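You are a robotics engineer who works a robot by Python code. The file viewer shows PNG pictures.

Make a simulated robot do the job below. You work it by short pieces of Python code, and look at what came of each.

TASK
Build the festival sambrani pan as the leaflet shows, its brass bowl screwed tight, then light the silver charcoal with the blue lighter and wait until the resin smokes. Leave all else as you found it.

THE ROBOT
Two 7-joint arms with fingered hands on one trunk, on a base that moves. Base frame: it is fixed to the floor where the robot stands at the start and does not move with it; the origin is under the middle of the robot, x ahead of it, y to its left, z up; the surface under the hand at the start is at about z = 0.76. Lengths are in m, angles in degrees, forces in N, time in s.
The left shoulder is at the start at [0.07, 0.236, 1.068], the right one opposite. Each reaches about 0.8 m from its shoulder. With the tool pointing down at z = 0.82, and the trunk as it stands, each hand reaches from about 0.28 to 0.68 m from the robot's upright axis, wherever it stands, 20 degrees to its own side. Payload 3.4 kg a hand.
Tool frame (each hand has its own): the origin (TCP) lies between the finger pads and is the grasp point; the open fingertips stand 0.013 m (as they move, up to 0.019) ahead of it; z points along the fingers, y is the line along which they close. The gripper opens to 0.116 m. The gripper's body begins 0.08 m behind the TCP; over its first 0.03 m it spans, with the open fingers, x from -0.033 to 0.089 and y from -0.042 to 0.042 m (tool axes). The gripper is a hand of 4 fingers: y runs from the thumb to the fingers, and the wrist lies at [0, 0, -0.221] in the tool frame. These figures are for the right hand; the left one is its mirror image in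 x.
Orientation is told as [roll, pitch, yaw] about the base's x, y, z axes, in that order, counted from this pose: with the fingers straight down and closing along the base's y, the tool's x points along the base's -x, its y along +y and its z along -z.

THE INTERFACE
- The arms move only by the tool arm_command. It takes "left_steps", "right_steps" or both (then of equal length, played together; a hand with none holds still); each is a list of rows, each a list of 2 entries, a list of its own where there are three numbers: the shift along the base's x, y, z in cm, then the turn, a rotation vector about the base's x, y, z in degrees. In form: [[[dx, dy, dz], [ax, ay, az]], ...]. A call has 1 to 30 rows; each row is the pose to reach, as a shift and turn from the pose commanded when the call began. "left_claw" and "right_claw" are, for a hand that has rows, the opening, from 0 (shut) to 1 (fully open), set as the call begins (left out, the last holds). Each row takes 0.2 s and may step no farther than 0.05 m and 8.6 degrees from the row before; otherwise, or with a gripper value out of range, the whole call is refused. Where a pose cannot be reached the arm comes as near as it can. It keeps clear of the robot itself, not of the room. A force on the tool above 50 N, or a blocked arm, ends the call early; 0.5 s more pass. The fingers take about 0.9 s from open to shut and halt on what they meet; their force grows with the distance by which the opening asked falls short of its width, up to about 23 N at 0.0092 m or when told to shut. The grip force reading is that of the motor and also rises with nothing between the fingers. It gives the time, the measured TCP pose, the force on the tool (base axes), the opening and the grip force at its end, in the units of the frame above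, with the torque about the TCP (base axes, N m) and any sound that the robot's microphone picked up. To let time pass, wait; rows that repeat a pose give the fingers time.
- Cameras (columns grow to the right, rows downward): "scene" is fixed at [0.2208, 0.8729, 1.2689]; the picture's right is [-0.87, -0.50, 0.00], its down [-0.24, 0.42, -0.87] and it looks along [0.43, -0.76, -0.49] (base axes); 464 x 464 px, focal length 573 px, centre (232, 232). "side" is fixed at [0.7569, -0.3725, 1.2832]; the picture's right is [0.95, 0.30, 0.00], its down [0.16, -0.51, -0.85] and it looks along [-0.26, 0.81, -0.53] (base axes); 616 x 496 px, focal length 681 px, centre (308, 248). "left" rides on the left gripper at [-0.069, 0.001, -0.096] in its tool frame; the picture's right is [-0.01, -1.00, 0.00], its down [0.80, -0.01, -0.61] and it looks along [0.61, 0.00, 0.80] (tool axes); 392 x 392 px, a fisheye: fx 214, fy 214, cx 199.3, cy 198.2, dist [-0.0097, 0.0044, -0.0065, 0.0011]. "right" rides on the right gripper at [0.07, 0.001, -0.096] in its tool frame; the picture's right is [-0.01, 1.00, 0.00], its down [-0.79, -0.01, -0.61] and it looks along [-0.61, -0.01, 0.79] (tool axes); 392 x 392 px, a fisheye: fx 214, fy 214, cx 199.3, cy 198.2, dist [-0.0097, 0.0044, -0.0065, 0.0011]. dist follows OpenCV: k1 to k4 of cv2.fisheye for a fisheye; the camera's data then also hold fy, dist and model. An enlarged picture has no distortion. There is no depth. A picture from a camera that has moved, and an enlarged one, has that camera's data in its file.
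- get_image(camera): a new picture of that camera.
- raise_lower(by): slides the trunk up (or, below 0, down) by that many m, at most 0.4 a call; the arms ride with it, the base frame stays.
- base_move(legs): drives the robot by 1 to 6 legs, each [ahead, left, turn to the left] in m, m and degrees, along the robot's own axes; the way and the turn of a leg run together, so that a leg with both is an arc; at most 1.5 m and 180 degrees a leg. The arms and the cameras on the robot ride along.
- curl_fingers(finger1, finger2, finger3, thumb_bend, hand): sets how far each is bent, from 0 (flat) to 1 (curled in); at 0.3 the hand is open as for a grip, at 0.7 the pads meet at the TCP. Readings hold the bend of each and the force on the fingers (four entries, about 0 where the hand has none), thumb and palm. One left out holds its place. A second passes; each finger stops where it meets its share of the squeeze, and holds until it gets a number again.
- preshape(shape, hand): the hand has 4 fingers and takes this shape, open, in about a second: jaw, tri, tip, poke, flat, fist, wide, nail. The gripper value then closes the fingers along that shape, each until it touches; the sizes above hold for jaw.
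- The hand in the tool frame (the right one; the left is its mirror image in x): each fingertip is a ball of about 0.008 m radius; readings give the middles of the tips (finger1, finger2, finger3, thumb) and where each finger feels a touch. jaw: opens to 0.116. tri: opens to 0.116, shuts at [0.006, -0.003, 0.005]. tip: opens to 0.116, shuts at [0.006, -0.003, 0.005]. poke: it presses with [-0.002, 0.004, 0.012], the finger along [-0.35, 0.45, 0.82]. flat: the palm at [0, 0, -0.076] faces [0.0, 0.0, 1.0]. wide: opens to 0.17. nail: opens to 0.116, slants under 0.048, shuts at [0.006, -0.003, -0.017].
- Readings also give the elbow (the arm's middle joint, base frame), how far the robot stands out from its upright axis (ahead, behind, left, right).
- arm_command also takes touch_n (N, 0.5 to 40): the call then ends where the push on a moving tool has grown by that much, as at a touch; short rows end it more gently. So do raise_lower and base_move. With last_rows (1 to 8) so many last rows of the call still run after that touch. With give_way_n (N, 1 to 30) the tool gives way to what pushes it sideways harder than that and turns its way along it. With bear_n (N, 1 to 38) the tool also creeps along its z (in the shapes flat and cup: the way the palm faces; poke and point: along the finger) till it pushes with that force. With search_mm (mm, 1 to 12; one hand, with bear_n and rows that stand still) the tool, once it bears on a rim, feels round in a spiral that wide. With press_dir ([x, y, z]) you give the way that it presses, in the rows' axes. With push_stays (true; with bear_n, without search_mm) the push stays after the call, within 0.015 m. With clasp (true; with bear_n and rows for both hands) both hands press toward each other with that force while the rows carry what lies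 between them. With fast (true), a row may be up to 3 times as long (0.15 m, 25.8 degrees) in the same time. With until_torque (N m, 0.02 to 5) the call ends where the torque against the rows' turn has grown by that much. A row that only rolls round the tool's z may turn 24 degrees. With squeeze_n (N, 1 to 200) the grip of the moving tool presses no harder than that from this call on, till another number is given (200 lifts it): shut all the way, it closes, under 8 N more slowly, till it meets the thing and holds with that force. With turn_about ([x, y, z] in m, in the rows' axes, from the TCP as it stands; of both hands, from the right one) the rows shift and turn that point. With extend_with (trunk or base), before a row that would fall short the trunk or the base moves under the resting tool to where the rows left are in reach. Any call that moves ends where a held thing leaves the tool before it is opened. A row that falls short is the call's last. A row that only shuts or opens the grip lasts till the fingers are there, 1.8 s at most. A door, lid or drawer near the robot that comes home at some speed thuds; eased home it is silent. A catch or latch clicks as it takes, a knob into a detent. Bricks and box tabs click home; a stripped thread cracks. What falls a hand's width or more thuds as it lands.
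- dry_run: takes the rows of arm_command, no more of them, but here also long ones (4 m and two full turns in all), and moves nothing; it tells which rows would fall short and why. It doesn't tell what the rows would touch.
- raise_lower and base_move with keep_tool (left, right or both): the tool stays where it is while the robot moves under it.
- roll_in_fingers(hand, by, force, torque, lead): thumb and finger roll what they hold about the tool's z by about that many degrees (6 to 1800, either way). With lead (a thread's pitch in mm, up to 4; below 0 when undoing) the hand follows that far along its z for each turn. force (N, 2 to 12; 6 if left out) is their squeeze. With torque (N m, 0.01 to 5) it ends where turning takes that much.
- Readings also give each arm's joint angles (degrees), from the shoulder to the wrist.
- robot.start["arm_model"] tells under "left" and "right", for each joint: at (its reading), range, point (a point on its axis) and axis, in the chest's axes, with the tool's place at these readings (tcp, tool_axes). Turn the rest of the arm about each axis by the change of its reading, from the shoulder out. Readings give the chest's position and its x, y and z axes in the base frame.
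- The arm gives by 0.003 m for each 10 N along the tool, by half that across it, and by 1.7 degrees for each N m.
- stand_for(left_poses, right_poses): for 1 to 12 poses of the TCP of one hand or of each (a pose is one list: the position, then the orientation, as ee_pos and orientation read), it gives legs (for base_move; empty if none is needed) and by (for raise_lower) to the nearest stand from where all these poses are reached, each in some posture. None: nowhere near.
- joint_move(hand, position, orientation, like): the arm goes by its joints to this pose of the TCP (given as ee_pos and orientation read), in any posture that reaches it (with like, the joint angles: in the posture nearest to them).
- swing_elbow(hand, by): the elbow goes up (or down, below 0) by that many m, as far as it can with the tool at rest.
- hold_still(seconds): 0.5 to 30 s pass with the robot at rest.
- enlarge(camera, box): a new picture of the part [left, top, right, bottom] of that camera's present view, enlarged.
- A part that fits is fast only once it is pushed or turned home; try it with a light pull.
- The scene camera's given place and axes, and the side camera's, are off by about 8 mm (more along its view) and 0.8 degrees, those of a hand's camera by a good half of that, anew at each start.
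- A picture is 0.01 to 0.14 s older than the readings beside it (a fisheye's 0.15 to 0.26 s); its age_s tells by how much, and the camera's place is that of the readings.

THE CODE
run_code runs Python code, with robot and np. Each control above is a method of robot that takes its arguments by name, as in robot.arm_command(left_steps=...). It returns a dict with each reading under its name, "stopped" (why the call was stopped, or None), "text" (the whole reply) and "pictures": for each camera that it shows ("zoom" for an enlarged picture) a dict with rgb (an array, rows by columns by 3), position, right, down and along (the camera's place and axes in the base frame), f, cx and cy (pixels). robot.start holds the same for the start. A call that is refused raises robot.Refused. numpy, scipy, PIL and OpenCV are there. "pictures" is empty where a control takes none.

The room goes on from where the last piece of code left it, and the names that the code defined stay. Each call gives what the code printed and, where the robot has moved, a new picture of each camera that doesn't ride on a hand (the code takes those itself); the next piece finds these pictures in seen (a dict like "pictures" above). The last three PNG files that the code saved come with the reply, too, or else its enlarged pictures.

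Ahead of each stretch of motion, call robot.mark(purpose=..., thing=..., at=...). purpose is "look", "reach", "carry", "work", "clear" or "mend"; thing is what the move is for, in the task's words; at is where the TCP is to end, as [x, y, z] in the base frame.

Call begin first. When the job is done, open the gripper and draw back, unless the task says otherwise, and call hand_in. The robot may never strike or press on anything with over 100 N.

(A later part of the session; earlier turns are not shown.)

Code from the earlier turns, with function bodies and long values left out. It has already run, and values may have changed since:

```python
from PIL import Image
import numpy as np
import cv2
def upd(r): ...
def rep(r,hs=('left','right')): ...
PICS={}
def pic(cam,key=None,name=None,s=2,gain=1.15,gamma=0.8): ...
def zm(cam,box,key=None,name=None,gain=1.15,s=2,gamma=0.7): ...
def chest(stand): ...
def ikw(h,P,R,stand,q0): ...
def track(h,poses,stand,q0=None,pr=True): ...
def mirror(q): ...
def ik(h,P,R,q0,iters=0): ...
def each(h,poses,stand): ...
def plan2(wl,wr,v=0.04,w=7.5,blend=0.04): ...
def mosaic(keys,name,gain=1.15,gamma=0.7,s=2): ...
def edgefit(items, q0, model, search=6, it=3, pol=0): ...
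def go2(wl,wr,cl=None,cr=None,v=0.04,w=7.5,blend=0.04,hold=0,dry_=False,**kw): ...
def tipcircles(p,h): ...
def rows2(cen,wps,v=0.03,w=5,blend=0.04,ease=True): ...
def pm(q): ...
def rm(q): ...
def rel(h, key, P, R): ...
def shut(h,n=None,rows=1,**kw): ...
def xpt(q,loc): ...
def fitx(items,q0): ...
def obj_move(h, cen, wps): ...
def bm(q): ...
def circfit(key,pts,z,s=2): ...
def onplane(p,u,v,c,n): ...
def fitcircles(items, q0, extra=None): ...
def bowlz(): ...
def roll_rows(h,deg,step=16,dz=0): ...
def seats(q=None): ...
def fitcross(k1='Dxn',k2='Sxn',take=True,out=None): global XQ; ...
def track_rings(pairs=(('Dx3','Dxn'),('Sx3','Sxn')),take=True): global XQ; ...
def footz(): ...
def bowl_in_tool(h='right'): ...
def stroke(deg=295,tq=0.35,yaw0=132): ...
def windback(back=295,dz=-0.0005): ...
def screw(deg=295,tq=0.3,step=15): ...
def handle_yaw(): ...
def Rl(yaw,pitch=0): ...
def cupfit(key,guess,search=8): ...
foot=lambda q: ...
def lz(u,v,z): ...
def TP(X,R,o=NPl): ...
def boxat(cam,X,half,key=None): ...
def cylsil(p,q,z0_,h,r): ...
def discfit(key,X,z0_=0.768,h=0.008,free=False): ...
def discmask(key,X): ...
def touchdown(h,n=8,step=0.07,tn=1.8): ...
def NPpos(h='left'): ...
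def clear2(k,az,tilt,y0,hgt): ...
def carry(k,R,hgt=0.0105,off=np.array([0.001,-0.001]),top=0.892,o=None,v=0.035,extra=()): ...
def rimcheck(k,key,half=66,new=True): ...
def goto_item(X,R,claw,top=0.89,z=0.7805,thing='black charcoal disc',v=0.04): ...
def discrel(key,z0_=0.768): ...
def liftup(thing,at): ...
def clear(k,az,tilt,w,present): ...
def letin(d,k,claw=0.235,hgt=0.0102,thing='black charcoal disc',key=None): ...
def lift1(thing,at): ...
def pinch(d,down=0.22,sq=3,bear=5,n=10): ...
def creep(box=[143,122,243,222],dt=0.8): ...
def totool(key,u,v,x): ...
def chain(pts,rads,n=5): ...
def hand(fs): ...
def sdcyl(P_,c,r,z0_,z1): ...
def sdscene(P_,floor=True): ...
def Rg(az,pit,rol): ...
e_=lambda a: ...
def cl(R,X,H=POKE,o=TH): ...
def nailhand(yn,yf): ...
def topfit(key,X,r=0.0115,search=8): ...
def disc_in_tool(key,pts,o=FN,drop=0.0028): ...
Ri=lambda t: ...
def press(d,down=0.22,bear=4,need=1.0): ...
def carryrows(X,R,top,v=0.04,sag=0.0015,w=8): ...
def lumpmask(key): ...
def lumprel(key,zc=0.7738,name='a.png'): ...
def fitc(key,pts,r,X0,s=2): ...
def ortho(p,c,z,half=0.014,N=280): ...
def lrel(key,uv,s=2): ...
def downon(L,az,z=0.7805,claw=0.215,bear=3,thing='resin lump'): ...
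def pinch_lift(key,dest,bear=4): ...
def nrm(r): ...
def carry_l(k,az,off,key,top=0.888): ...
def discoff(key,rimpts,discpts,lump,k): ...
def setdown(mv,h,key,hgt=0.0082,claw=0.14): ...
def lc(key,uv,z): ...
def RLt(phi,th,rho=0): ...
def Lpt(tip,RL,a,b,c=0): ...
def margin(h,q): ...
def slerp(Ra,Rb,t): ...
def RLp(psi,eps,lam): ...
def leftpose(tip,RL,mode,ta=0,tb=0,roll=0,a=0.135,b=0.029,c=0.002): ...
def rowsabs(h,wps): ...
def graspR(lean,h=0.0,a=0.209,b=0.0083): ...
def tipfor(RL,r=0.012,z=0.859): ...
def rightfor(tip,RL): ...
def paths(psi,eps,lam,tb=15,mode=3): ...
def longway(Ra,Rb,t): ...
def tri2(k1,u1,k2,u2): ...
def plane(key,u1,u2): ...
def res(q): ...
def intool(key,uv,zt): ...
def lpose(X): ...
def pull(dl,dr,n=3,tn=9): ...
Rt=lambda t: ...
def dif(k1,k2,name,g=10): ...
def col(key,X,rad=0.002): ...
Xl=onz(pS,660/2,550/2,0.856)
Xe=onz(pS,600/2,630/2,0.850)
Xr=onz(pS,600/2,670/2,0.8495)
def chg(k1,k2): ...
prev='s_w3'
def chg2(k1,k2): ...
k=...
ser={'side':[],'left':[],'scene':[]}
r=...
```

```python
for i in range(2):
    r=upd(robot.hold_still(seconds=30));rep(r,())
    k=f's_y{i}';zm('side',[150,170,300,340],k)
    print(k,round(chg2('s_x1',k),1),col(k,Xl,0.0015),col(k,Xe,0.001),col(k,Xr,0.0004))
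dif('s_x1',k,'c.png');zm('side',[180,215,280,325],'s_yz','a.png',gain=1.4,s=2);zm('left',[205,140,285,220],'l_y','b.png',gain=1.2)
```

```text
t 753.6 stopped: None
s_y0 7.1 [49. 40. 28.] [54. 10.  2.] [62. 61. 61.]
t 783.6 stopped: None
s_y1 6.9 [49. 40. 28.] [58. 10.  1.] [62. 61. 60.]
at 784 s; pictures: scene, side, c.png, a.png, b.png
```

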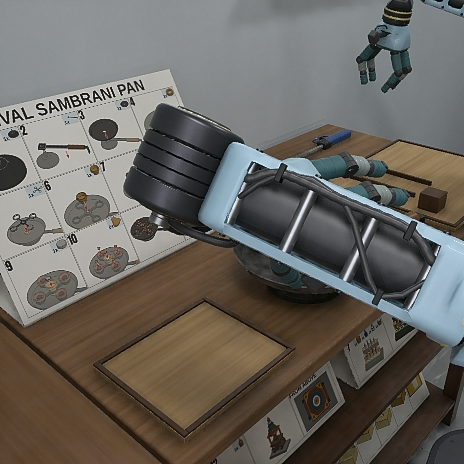

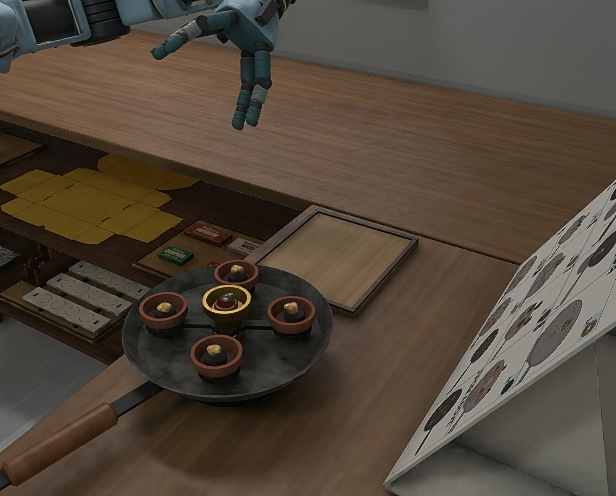

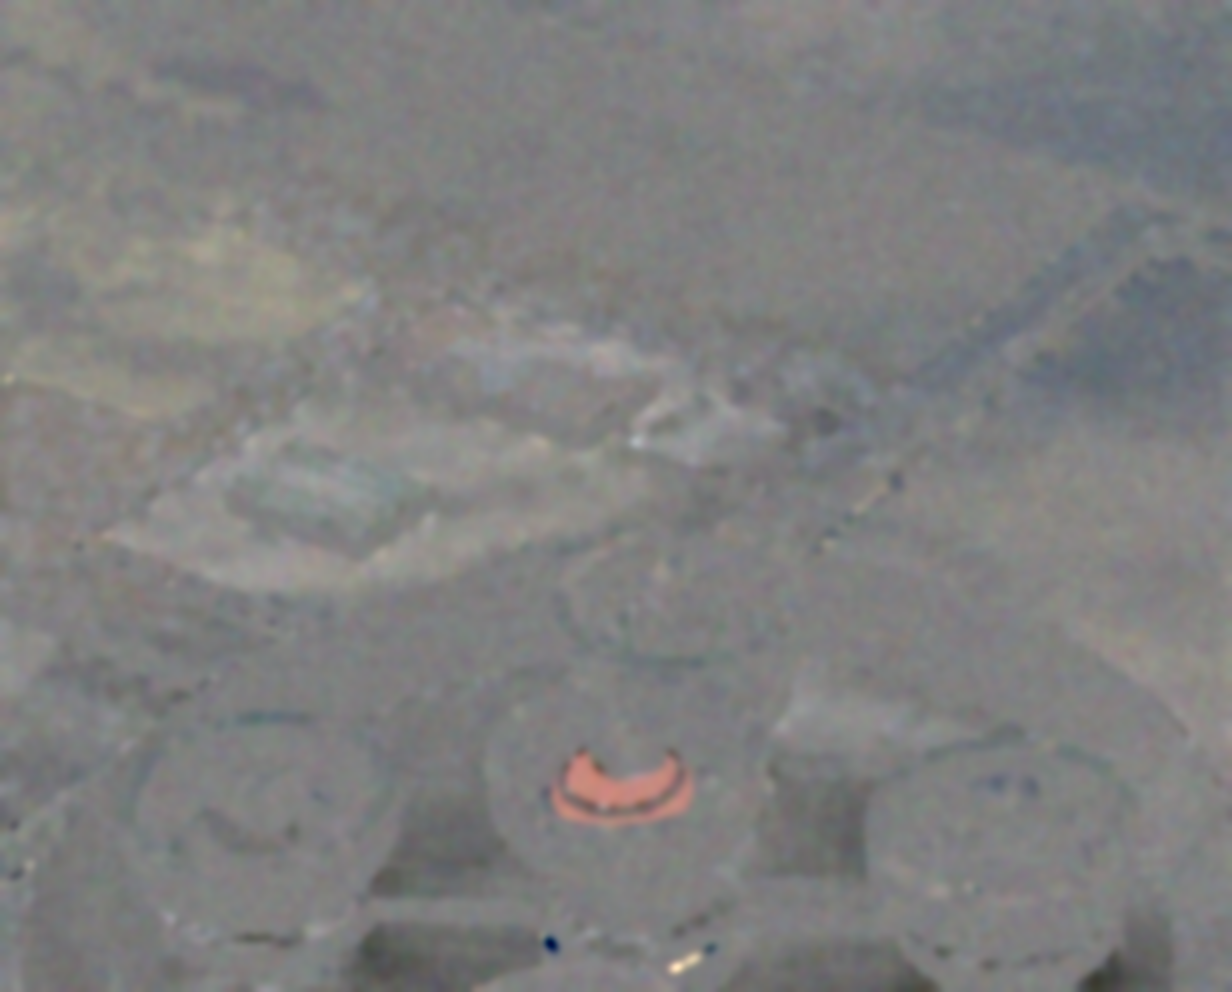

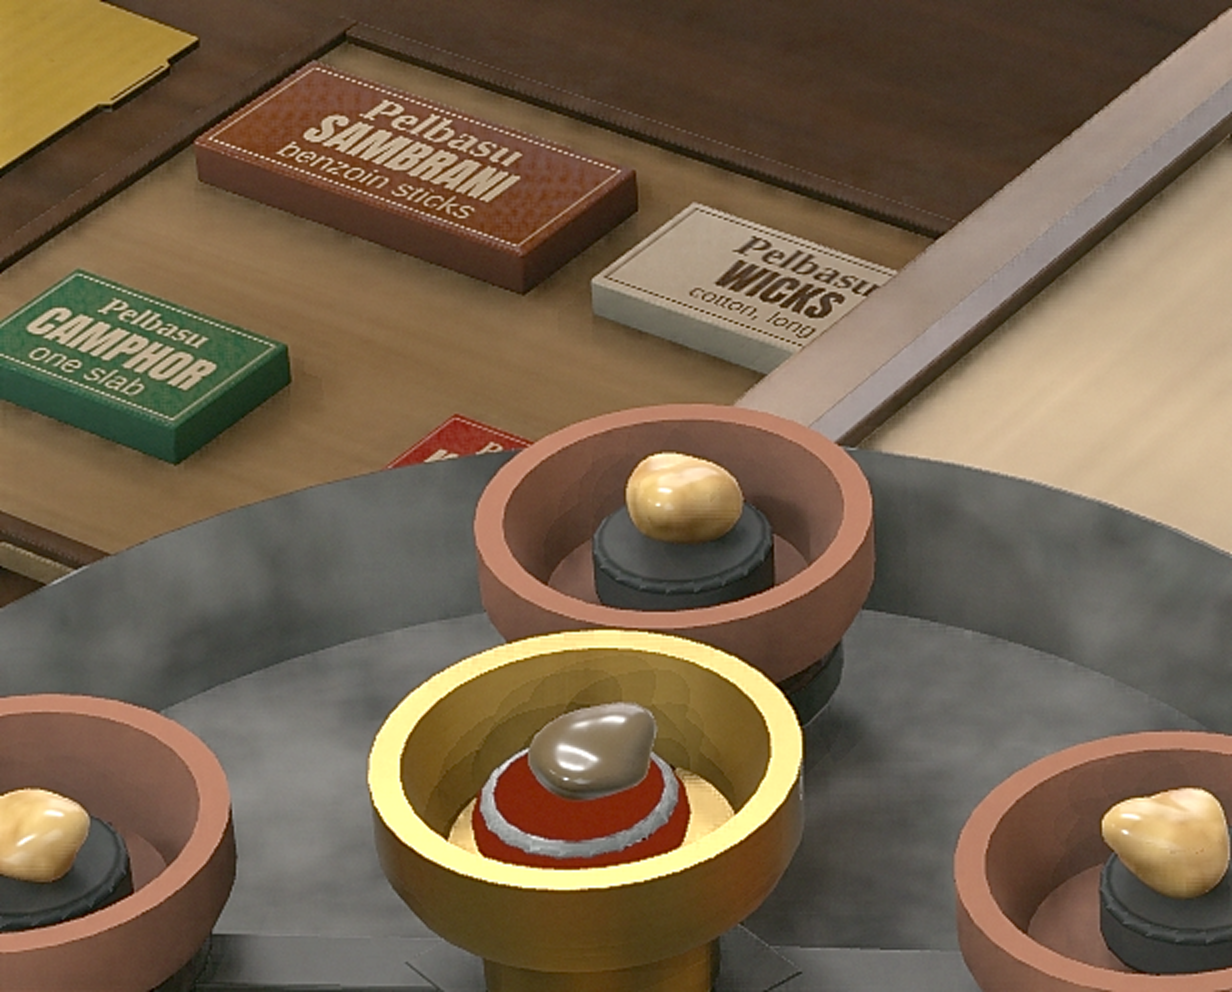

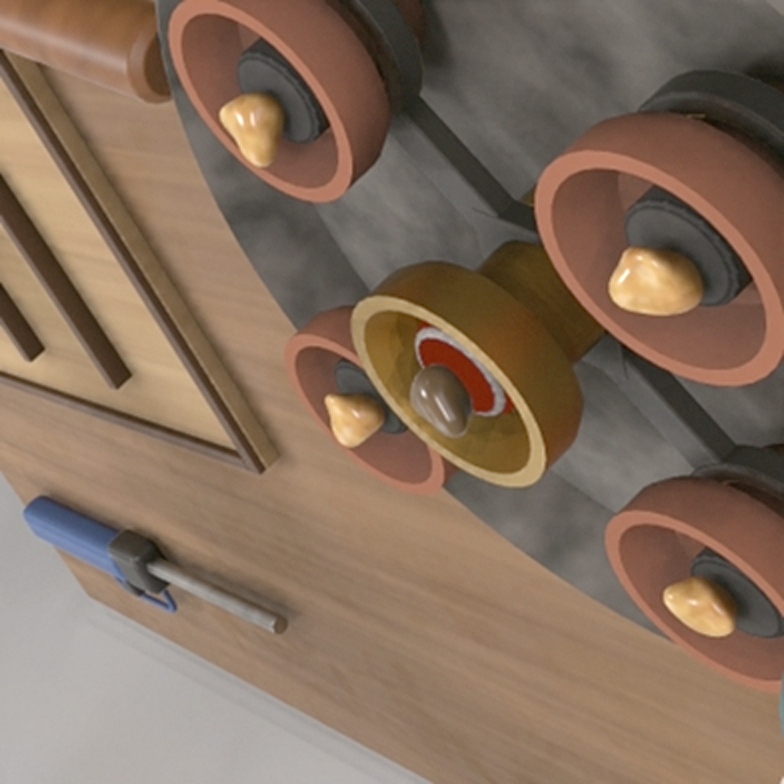

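```python
for i in range(4):
    r=upd(robot.hold_still(seconds=30));rep(r,())
    k=f's_z{i}';zm('side',[150,170,300,340],k)
    c=chg2('s_y1',k);print(k,round(c,1),col(k,Xl,0.0015),col(k,Xe,0.001),col(k,Xr,0.0004))
    if c>9: break
dif('s_y1',k,'c.png');zm('side',[180,215,280,325],'s_zz','a.png',gain=1.4,s=2);zm('left',[205,140,285,220],'l_z','b.png',gain=1.2)
```

```text
t 813.6 stopped: None
s_z0 0.9 [49. 40. 28.] [62. 11.  2.] [61. 60. 59.]
t 843.6 stopped: None
s_z1 1.4 [49. 40. 28.] [66. 12.  2.] [61. 60. 58.]
t 873.6 stopped: None
s_z2 3.5 [49. 40. 28.] [69. 12.  2.] [61. 57. 56.]
t 903.6 stopped: None
s_z3 2.3 [49. 40. 28.] [71. 13.  2.] [60. 57. 56.]
at 904 s; pictures: scene, side, c.png, a.png, b.png
```

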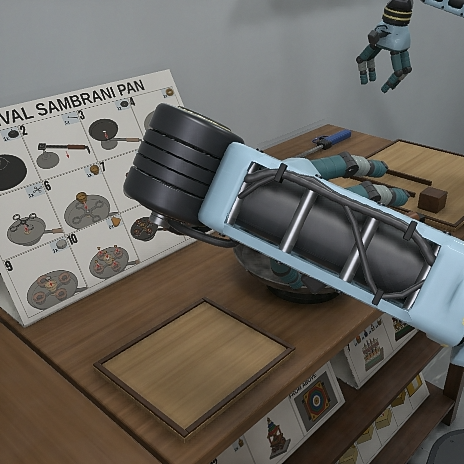

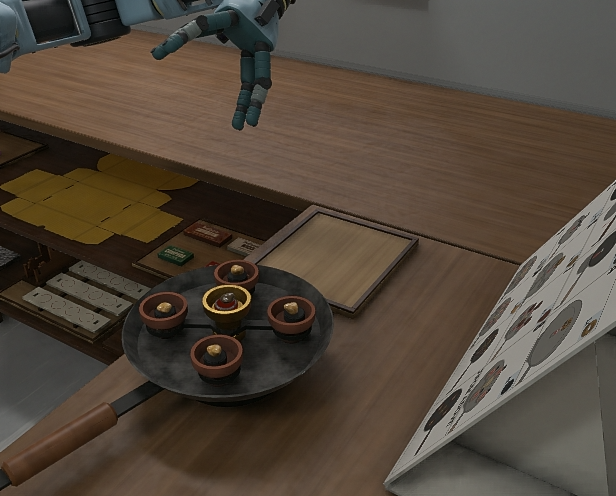

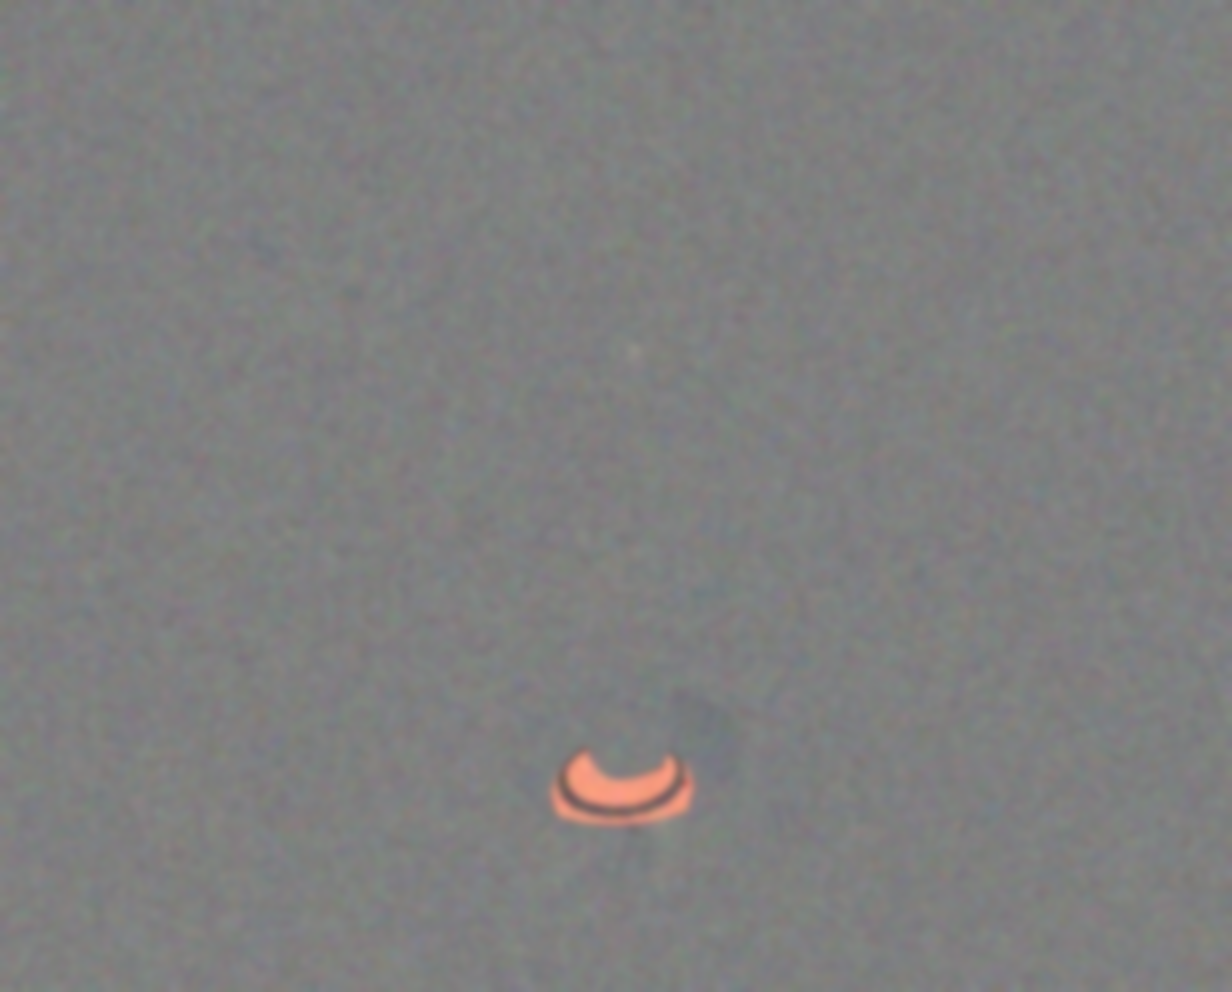

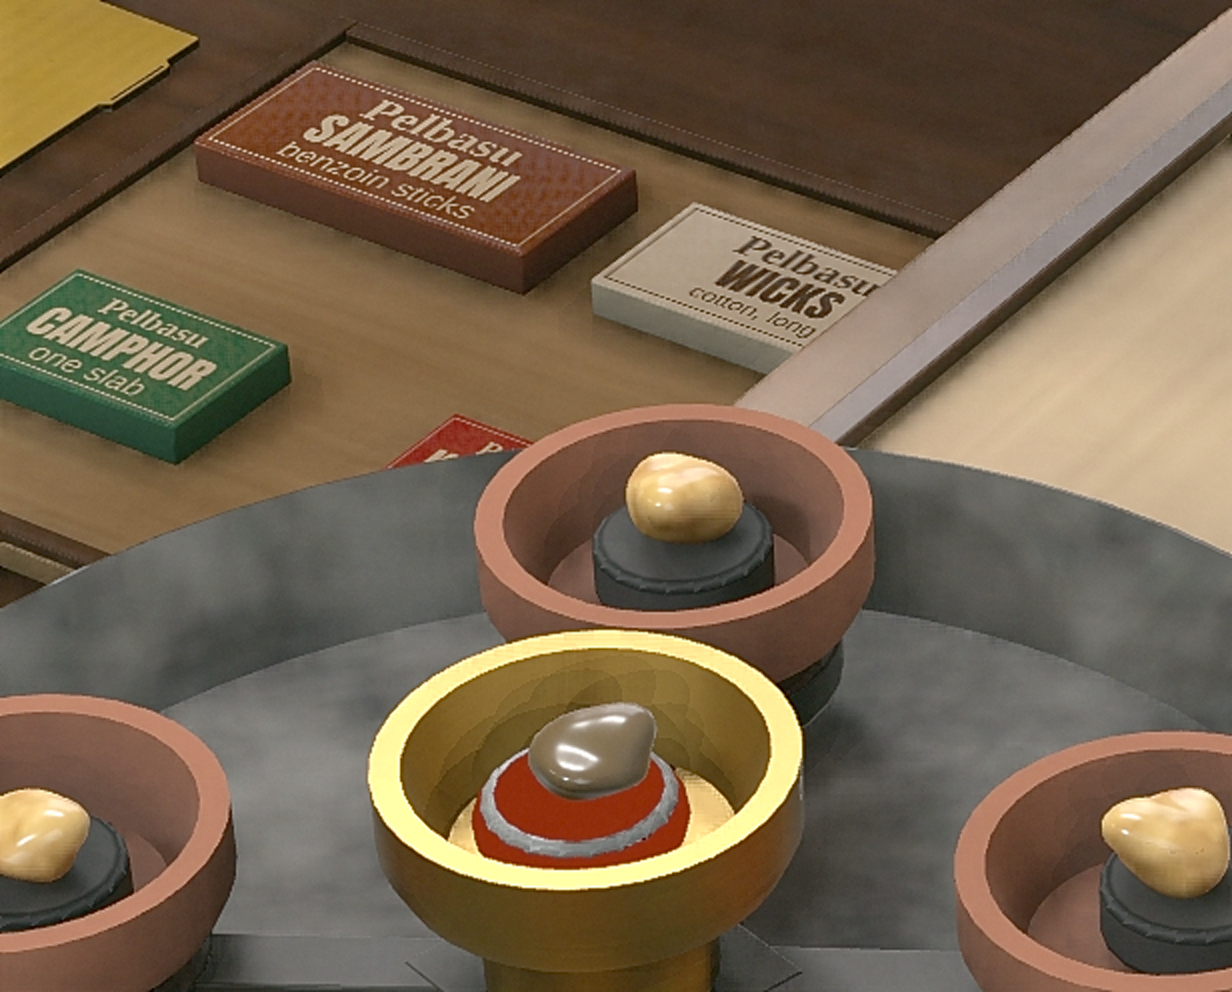

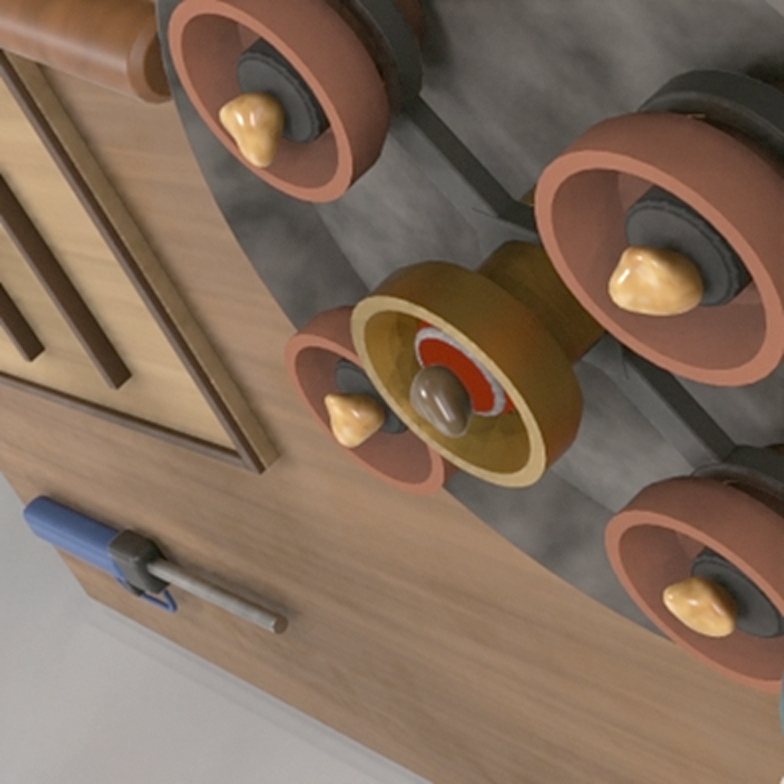

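```python
ks=['s_h13w','s_h14w','s_h15w','s_w0','s_w1','s_w2','s_w3','s_x0','s_x1','s_y0','s_y1','s_z0','s_z1','s_z2','s_z3']
IM=[cv2.GaussianBlur(np.asarray(PICS[k]['rgb']).astype(np.float32),(0,0),3) for k in ks]
m0=IM[0].mean((0,1));IM=[a*m0/a.mean((0,1)) for a in IM]
M=np.ones(IM[0].shape[:2],bool);M[345:420,265:355]=False
print('      ',' '.join(f'{k[2:]:>4}' for k in ks))
for k,a in zip(ks,IM): print(f'{k:7}',' '.join(f'{np.sqrt(((a-b).mean(2)[M]**2).mean()):4.1f}' for b in IM))
tiles=[np.clip(128+14*(a-IM[0]),0,255).astype(np.uint8)[:,210:410] for a in IM[3:]]
Image.fromarray(np.vstack([np.hstack(tiles[:6]),np.hstack(tiles[6:])])).save('a.png')
```

```text
h13w h14w h15w   w0   w1   w2   w3   x0   x1   y0   y1   z0   z1   z2   z3
s_h13w   0.0  0.1  0.2  0.6  0.1  0.8  0.7  0.8  0.9  0.7  0.2  0.1  0.2  0.7  0.2
s_h14w   0.1  0.0  0.2  0.7  0.2  0.8  0.7  0.8  0.9  0.7  0.2  0.2  0.2  0.7  0.2
s_h15w   0.2  0.2  0.0  0.7  0.1  0.8  0.7  0.8  0.9  0.7  0.2  0.2  0.1  0.7  0.2
s_w0     0.6  0.7  0.7  0.0  0.7  0.4  0.1  0.4  0.6  0.2  0.7  0.7  0.7  0.2  0.7
s_w1     0.1  0.2  0.1  0.7  0.0  0.8  0.7  0.8  0.9  0.7  0.1  0.1  0.1  0.7  0.1
s_w2     0.8  0.8  0.8  0.4  0.8  0.0  0.4  0.2  0.6  0.4  0.8  0.8  0.8  0.4  0.8
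s_w3     0.7  0.7  0.7  0.1  0.7  0.4  0.0  0.4  0.6  0.1  0.7  0.7  0.7  0.1  0.7
s_x0     0.8  0.8  0.8  0.4  0.8  0.2  0.4  0.0  0.6  0.4  0.8  0.8  0.8  0.4  0.8
s_x1     0.9  0.9  0.9  0.6  0.9  0.6  0.6  0.6  0.0  0.6  0.9  0.9  0.9  0.6  0.9
s_y0     0.7  0.7  0.7  0.2  0.7  0.4  0.1  0.4  0.6  0.0  0.7  0.7  0.7  0.1  0.7
s_y1     0.2  0.2  0.2  0.7  0.1  0.8  0.7  0.8  0.9  0.7  0.0  0.1  0.1  0.7  0.1
s_z0     0.1  0.2  0.2  0.7  0.1  0.8  0.7  0.8  0.9  0.7  0.1  0.0  0.1  0.7  0.1
s_z1     0.2  0.2  0.1  0.7  0.1  0.8  0.7  0.8  0.9  0.7  0.1  0.1  0.0  0.7  0.1
s_z2     0.7  0.7  0.7  0.2  0.7  0.4  0.1  0.4  0.6  0.1  0.7  0.7  0.7  0.0  0.7
s_z3     0.2  0.2  0.2  0.7  0.1  0.8  0.7  0.8  0.9  0.7  0.1  0.1  0.1  0.7  0.0
at 904 s; pictures: a.png
```

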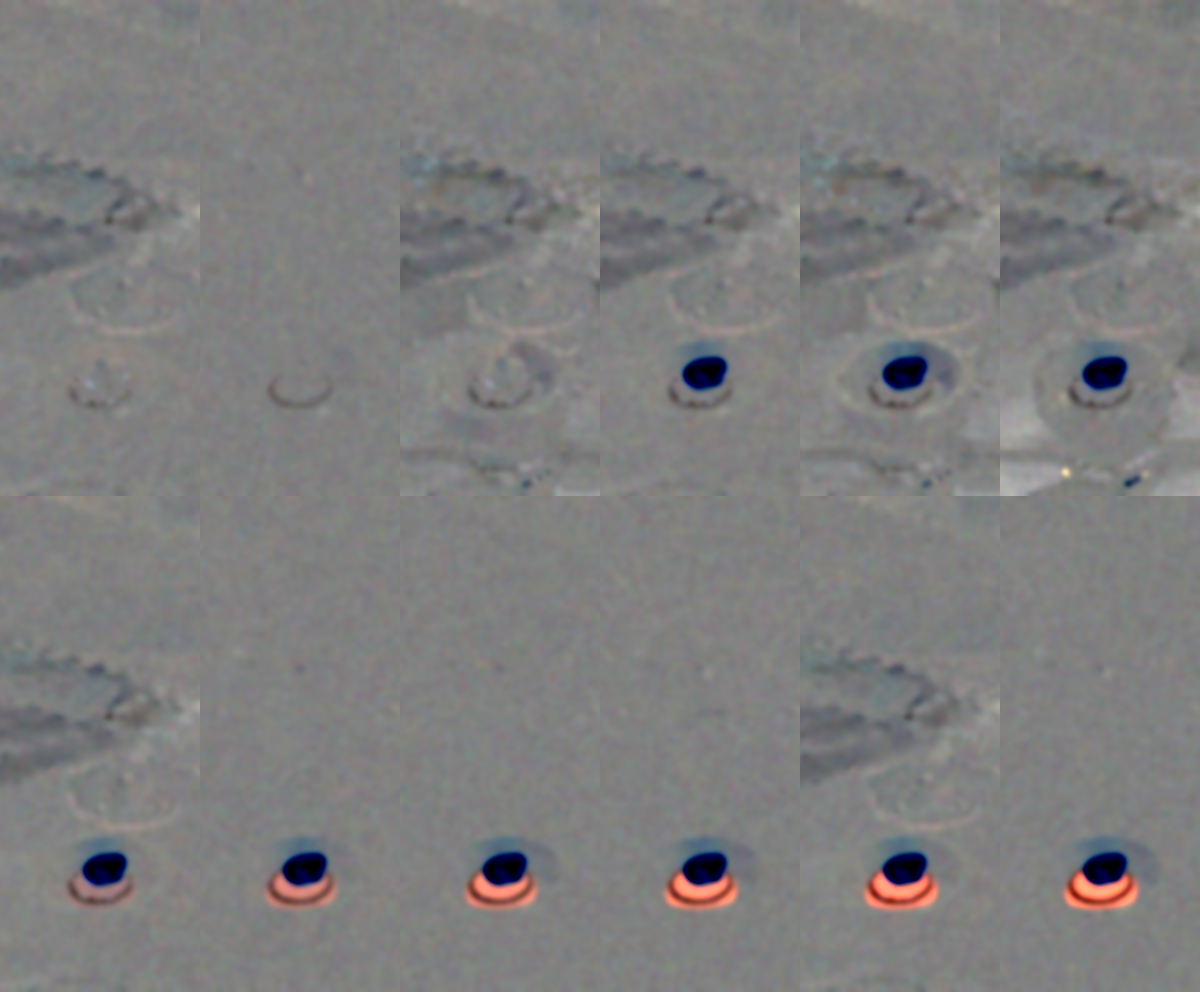

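```python
for i in range(5):
    r=upd(robot.hold_still(seconds=30));rep(r,())
    k=f's_v{i}';zm('side',[150,170,300,340],k)
    c=chg2('s_z3',k);print(k,round(c,1),col(k,Xl,0.0015),col(k,Xe,0.001),col(k,Xr,0.0004))
    if c>9: break
dif('s_z3',k,'c.png');zm('side',[180,215,280,325],'s_vz','a.png',gain=1.4,s=2);zm('left',[205,140,285,220],'l_v','b.png',gain=1.2)
```

```text
t 933.6 stopped: None
s_v0 3.5 [49. 39. 28.] [73. 14.  2.] [60. 57. 55.]
t 963.6 stopped: None
s_v1 0.9 [48. 40. 28.] [73. 14.  2.] [59. 56. 54.]
t 993.6 stopped: None
s_v2 1.2 [48. 40. 27.] [75. 15.  2.] [58. 55. 53.]
t 1023.6 stopped: None
s_v3 7.0 [49. 40. 27.] [75. 14.  2.] [60. 54. 52.]
t 1053.6 stopped: None
s_v4 3.5 [49. 40. 28.] [77. 15.  2.] [57. 52. 50.]
at 1054 s; pictures: scene, side, c.png, a.png, b.png
```

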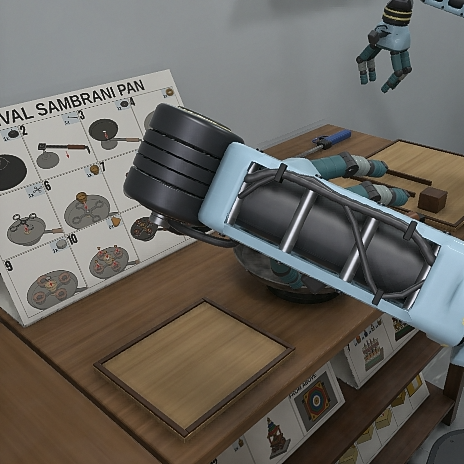

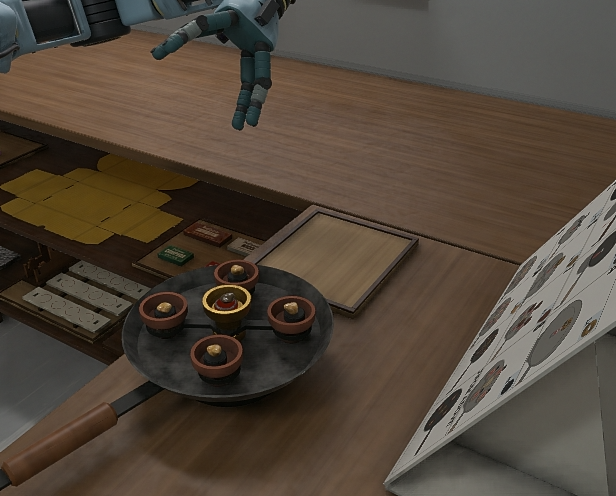

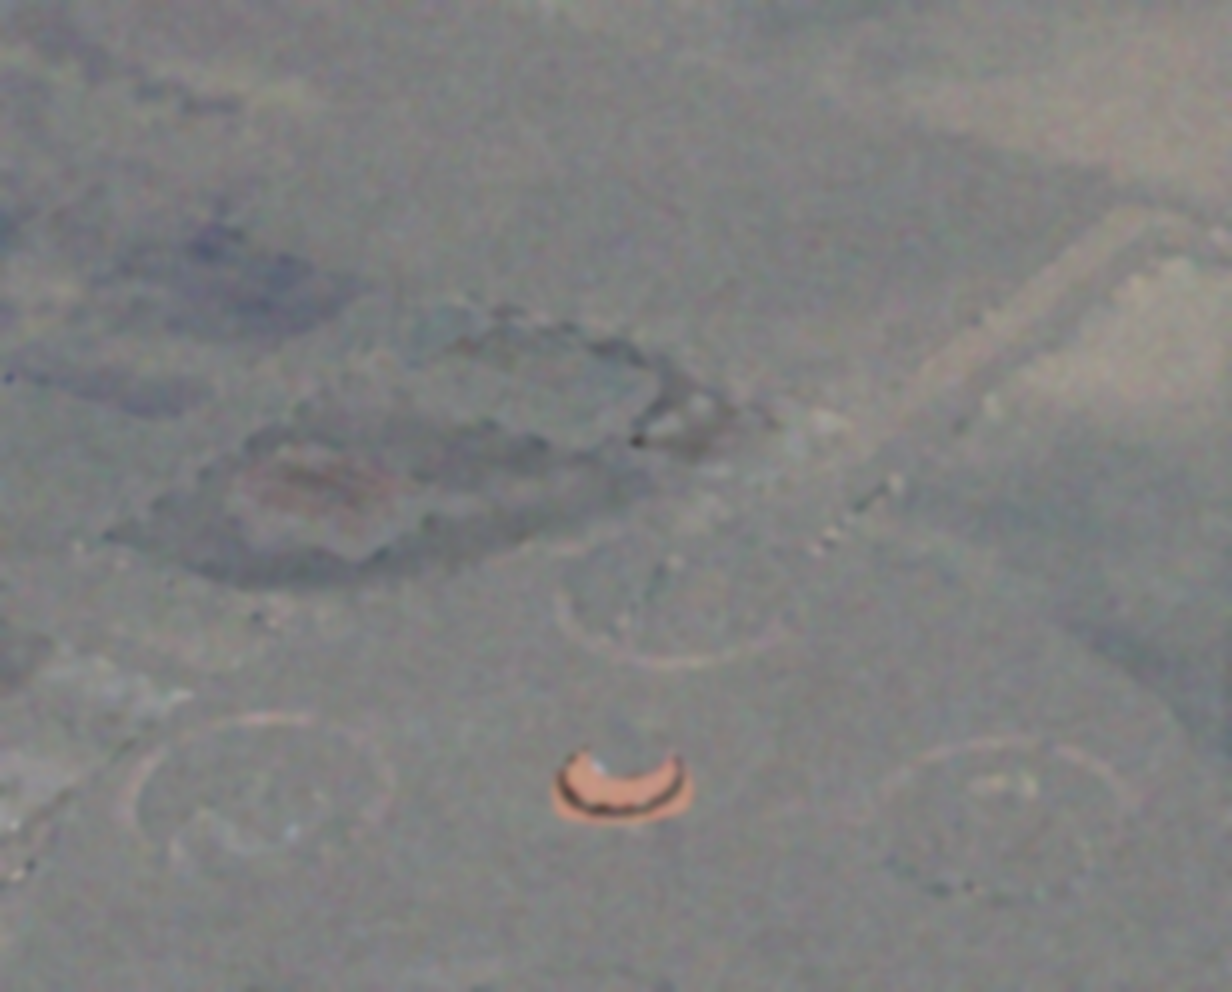

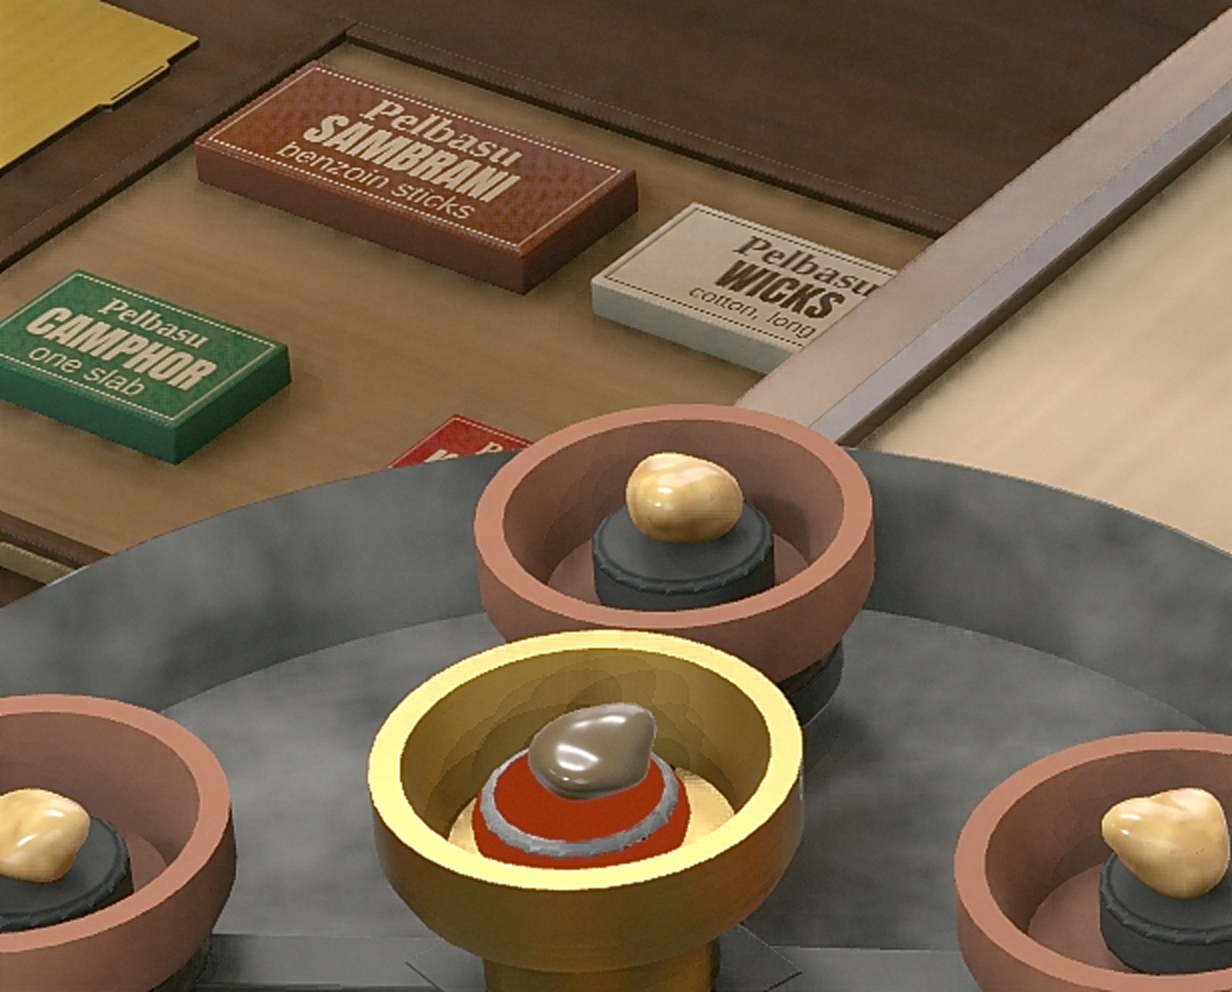

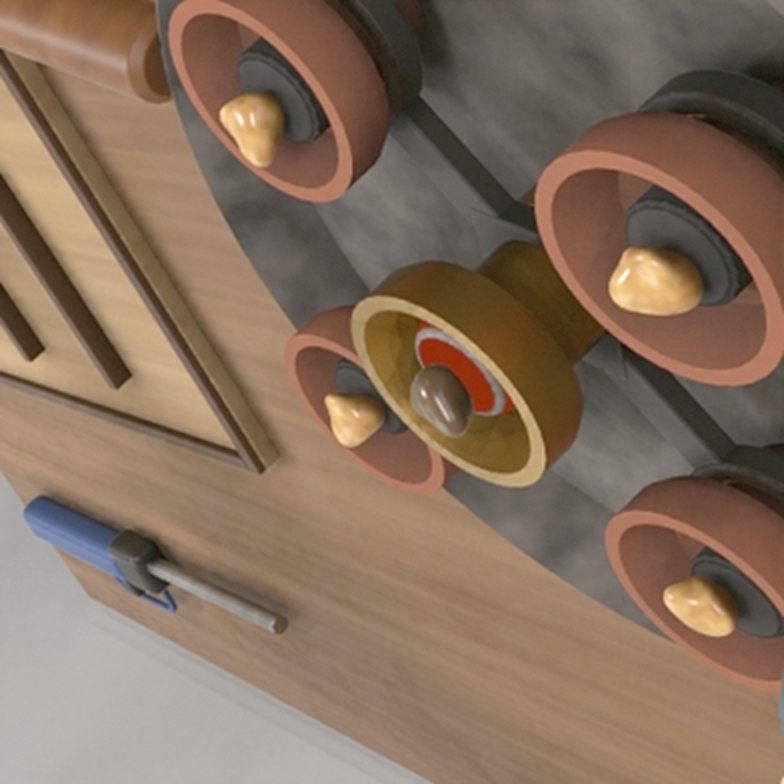

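Request:
hand_in()

```text
Handed in.
```

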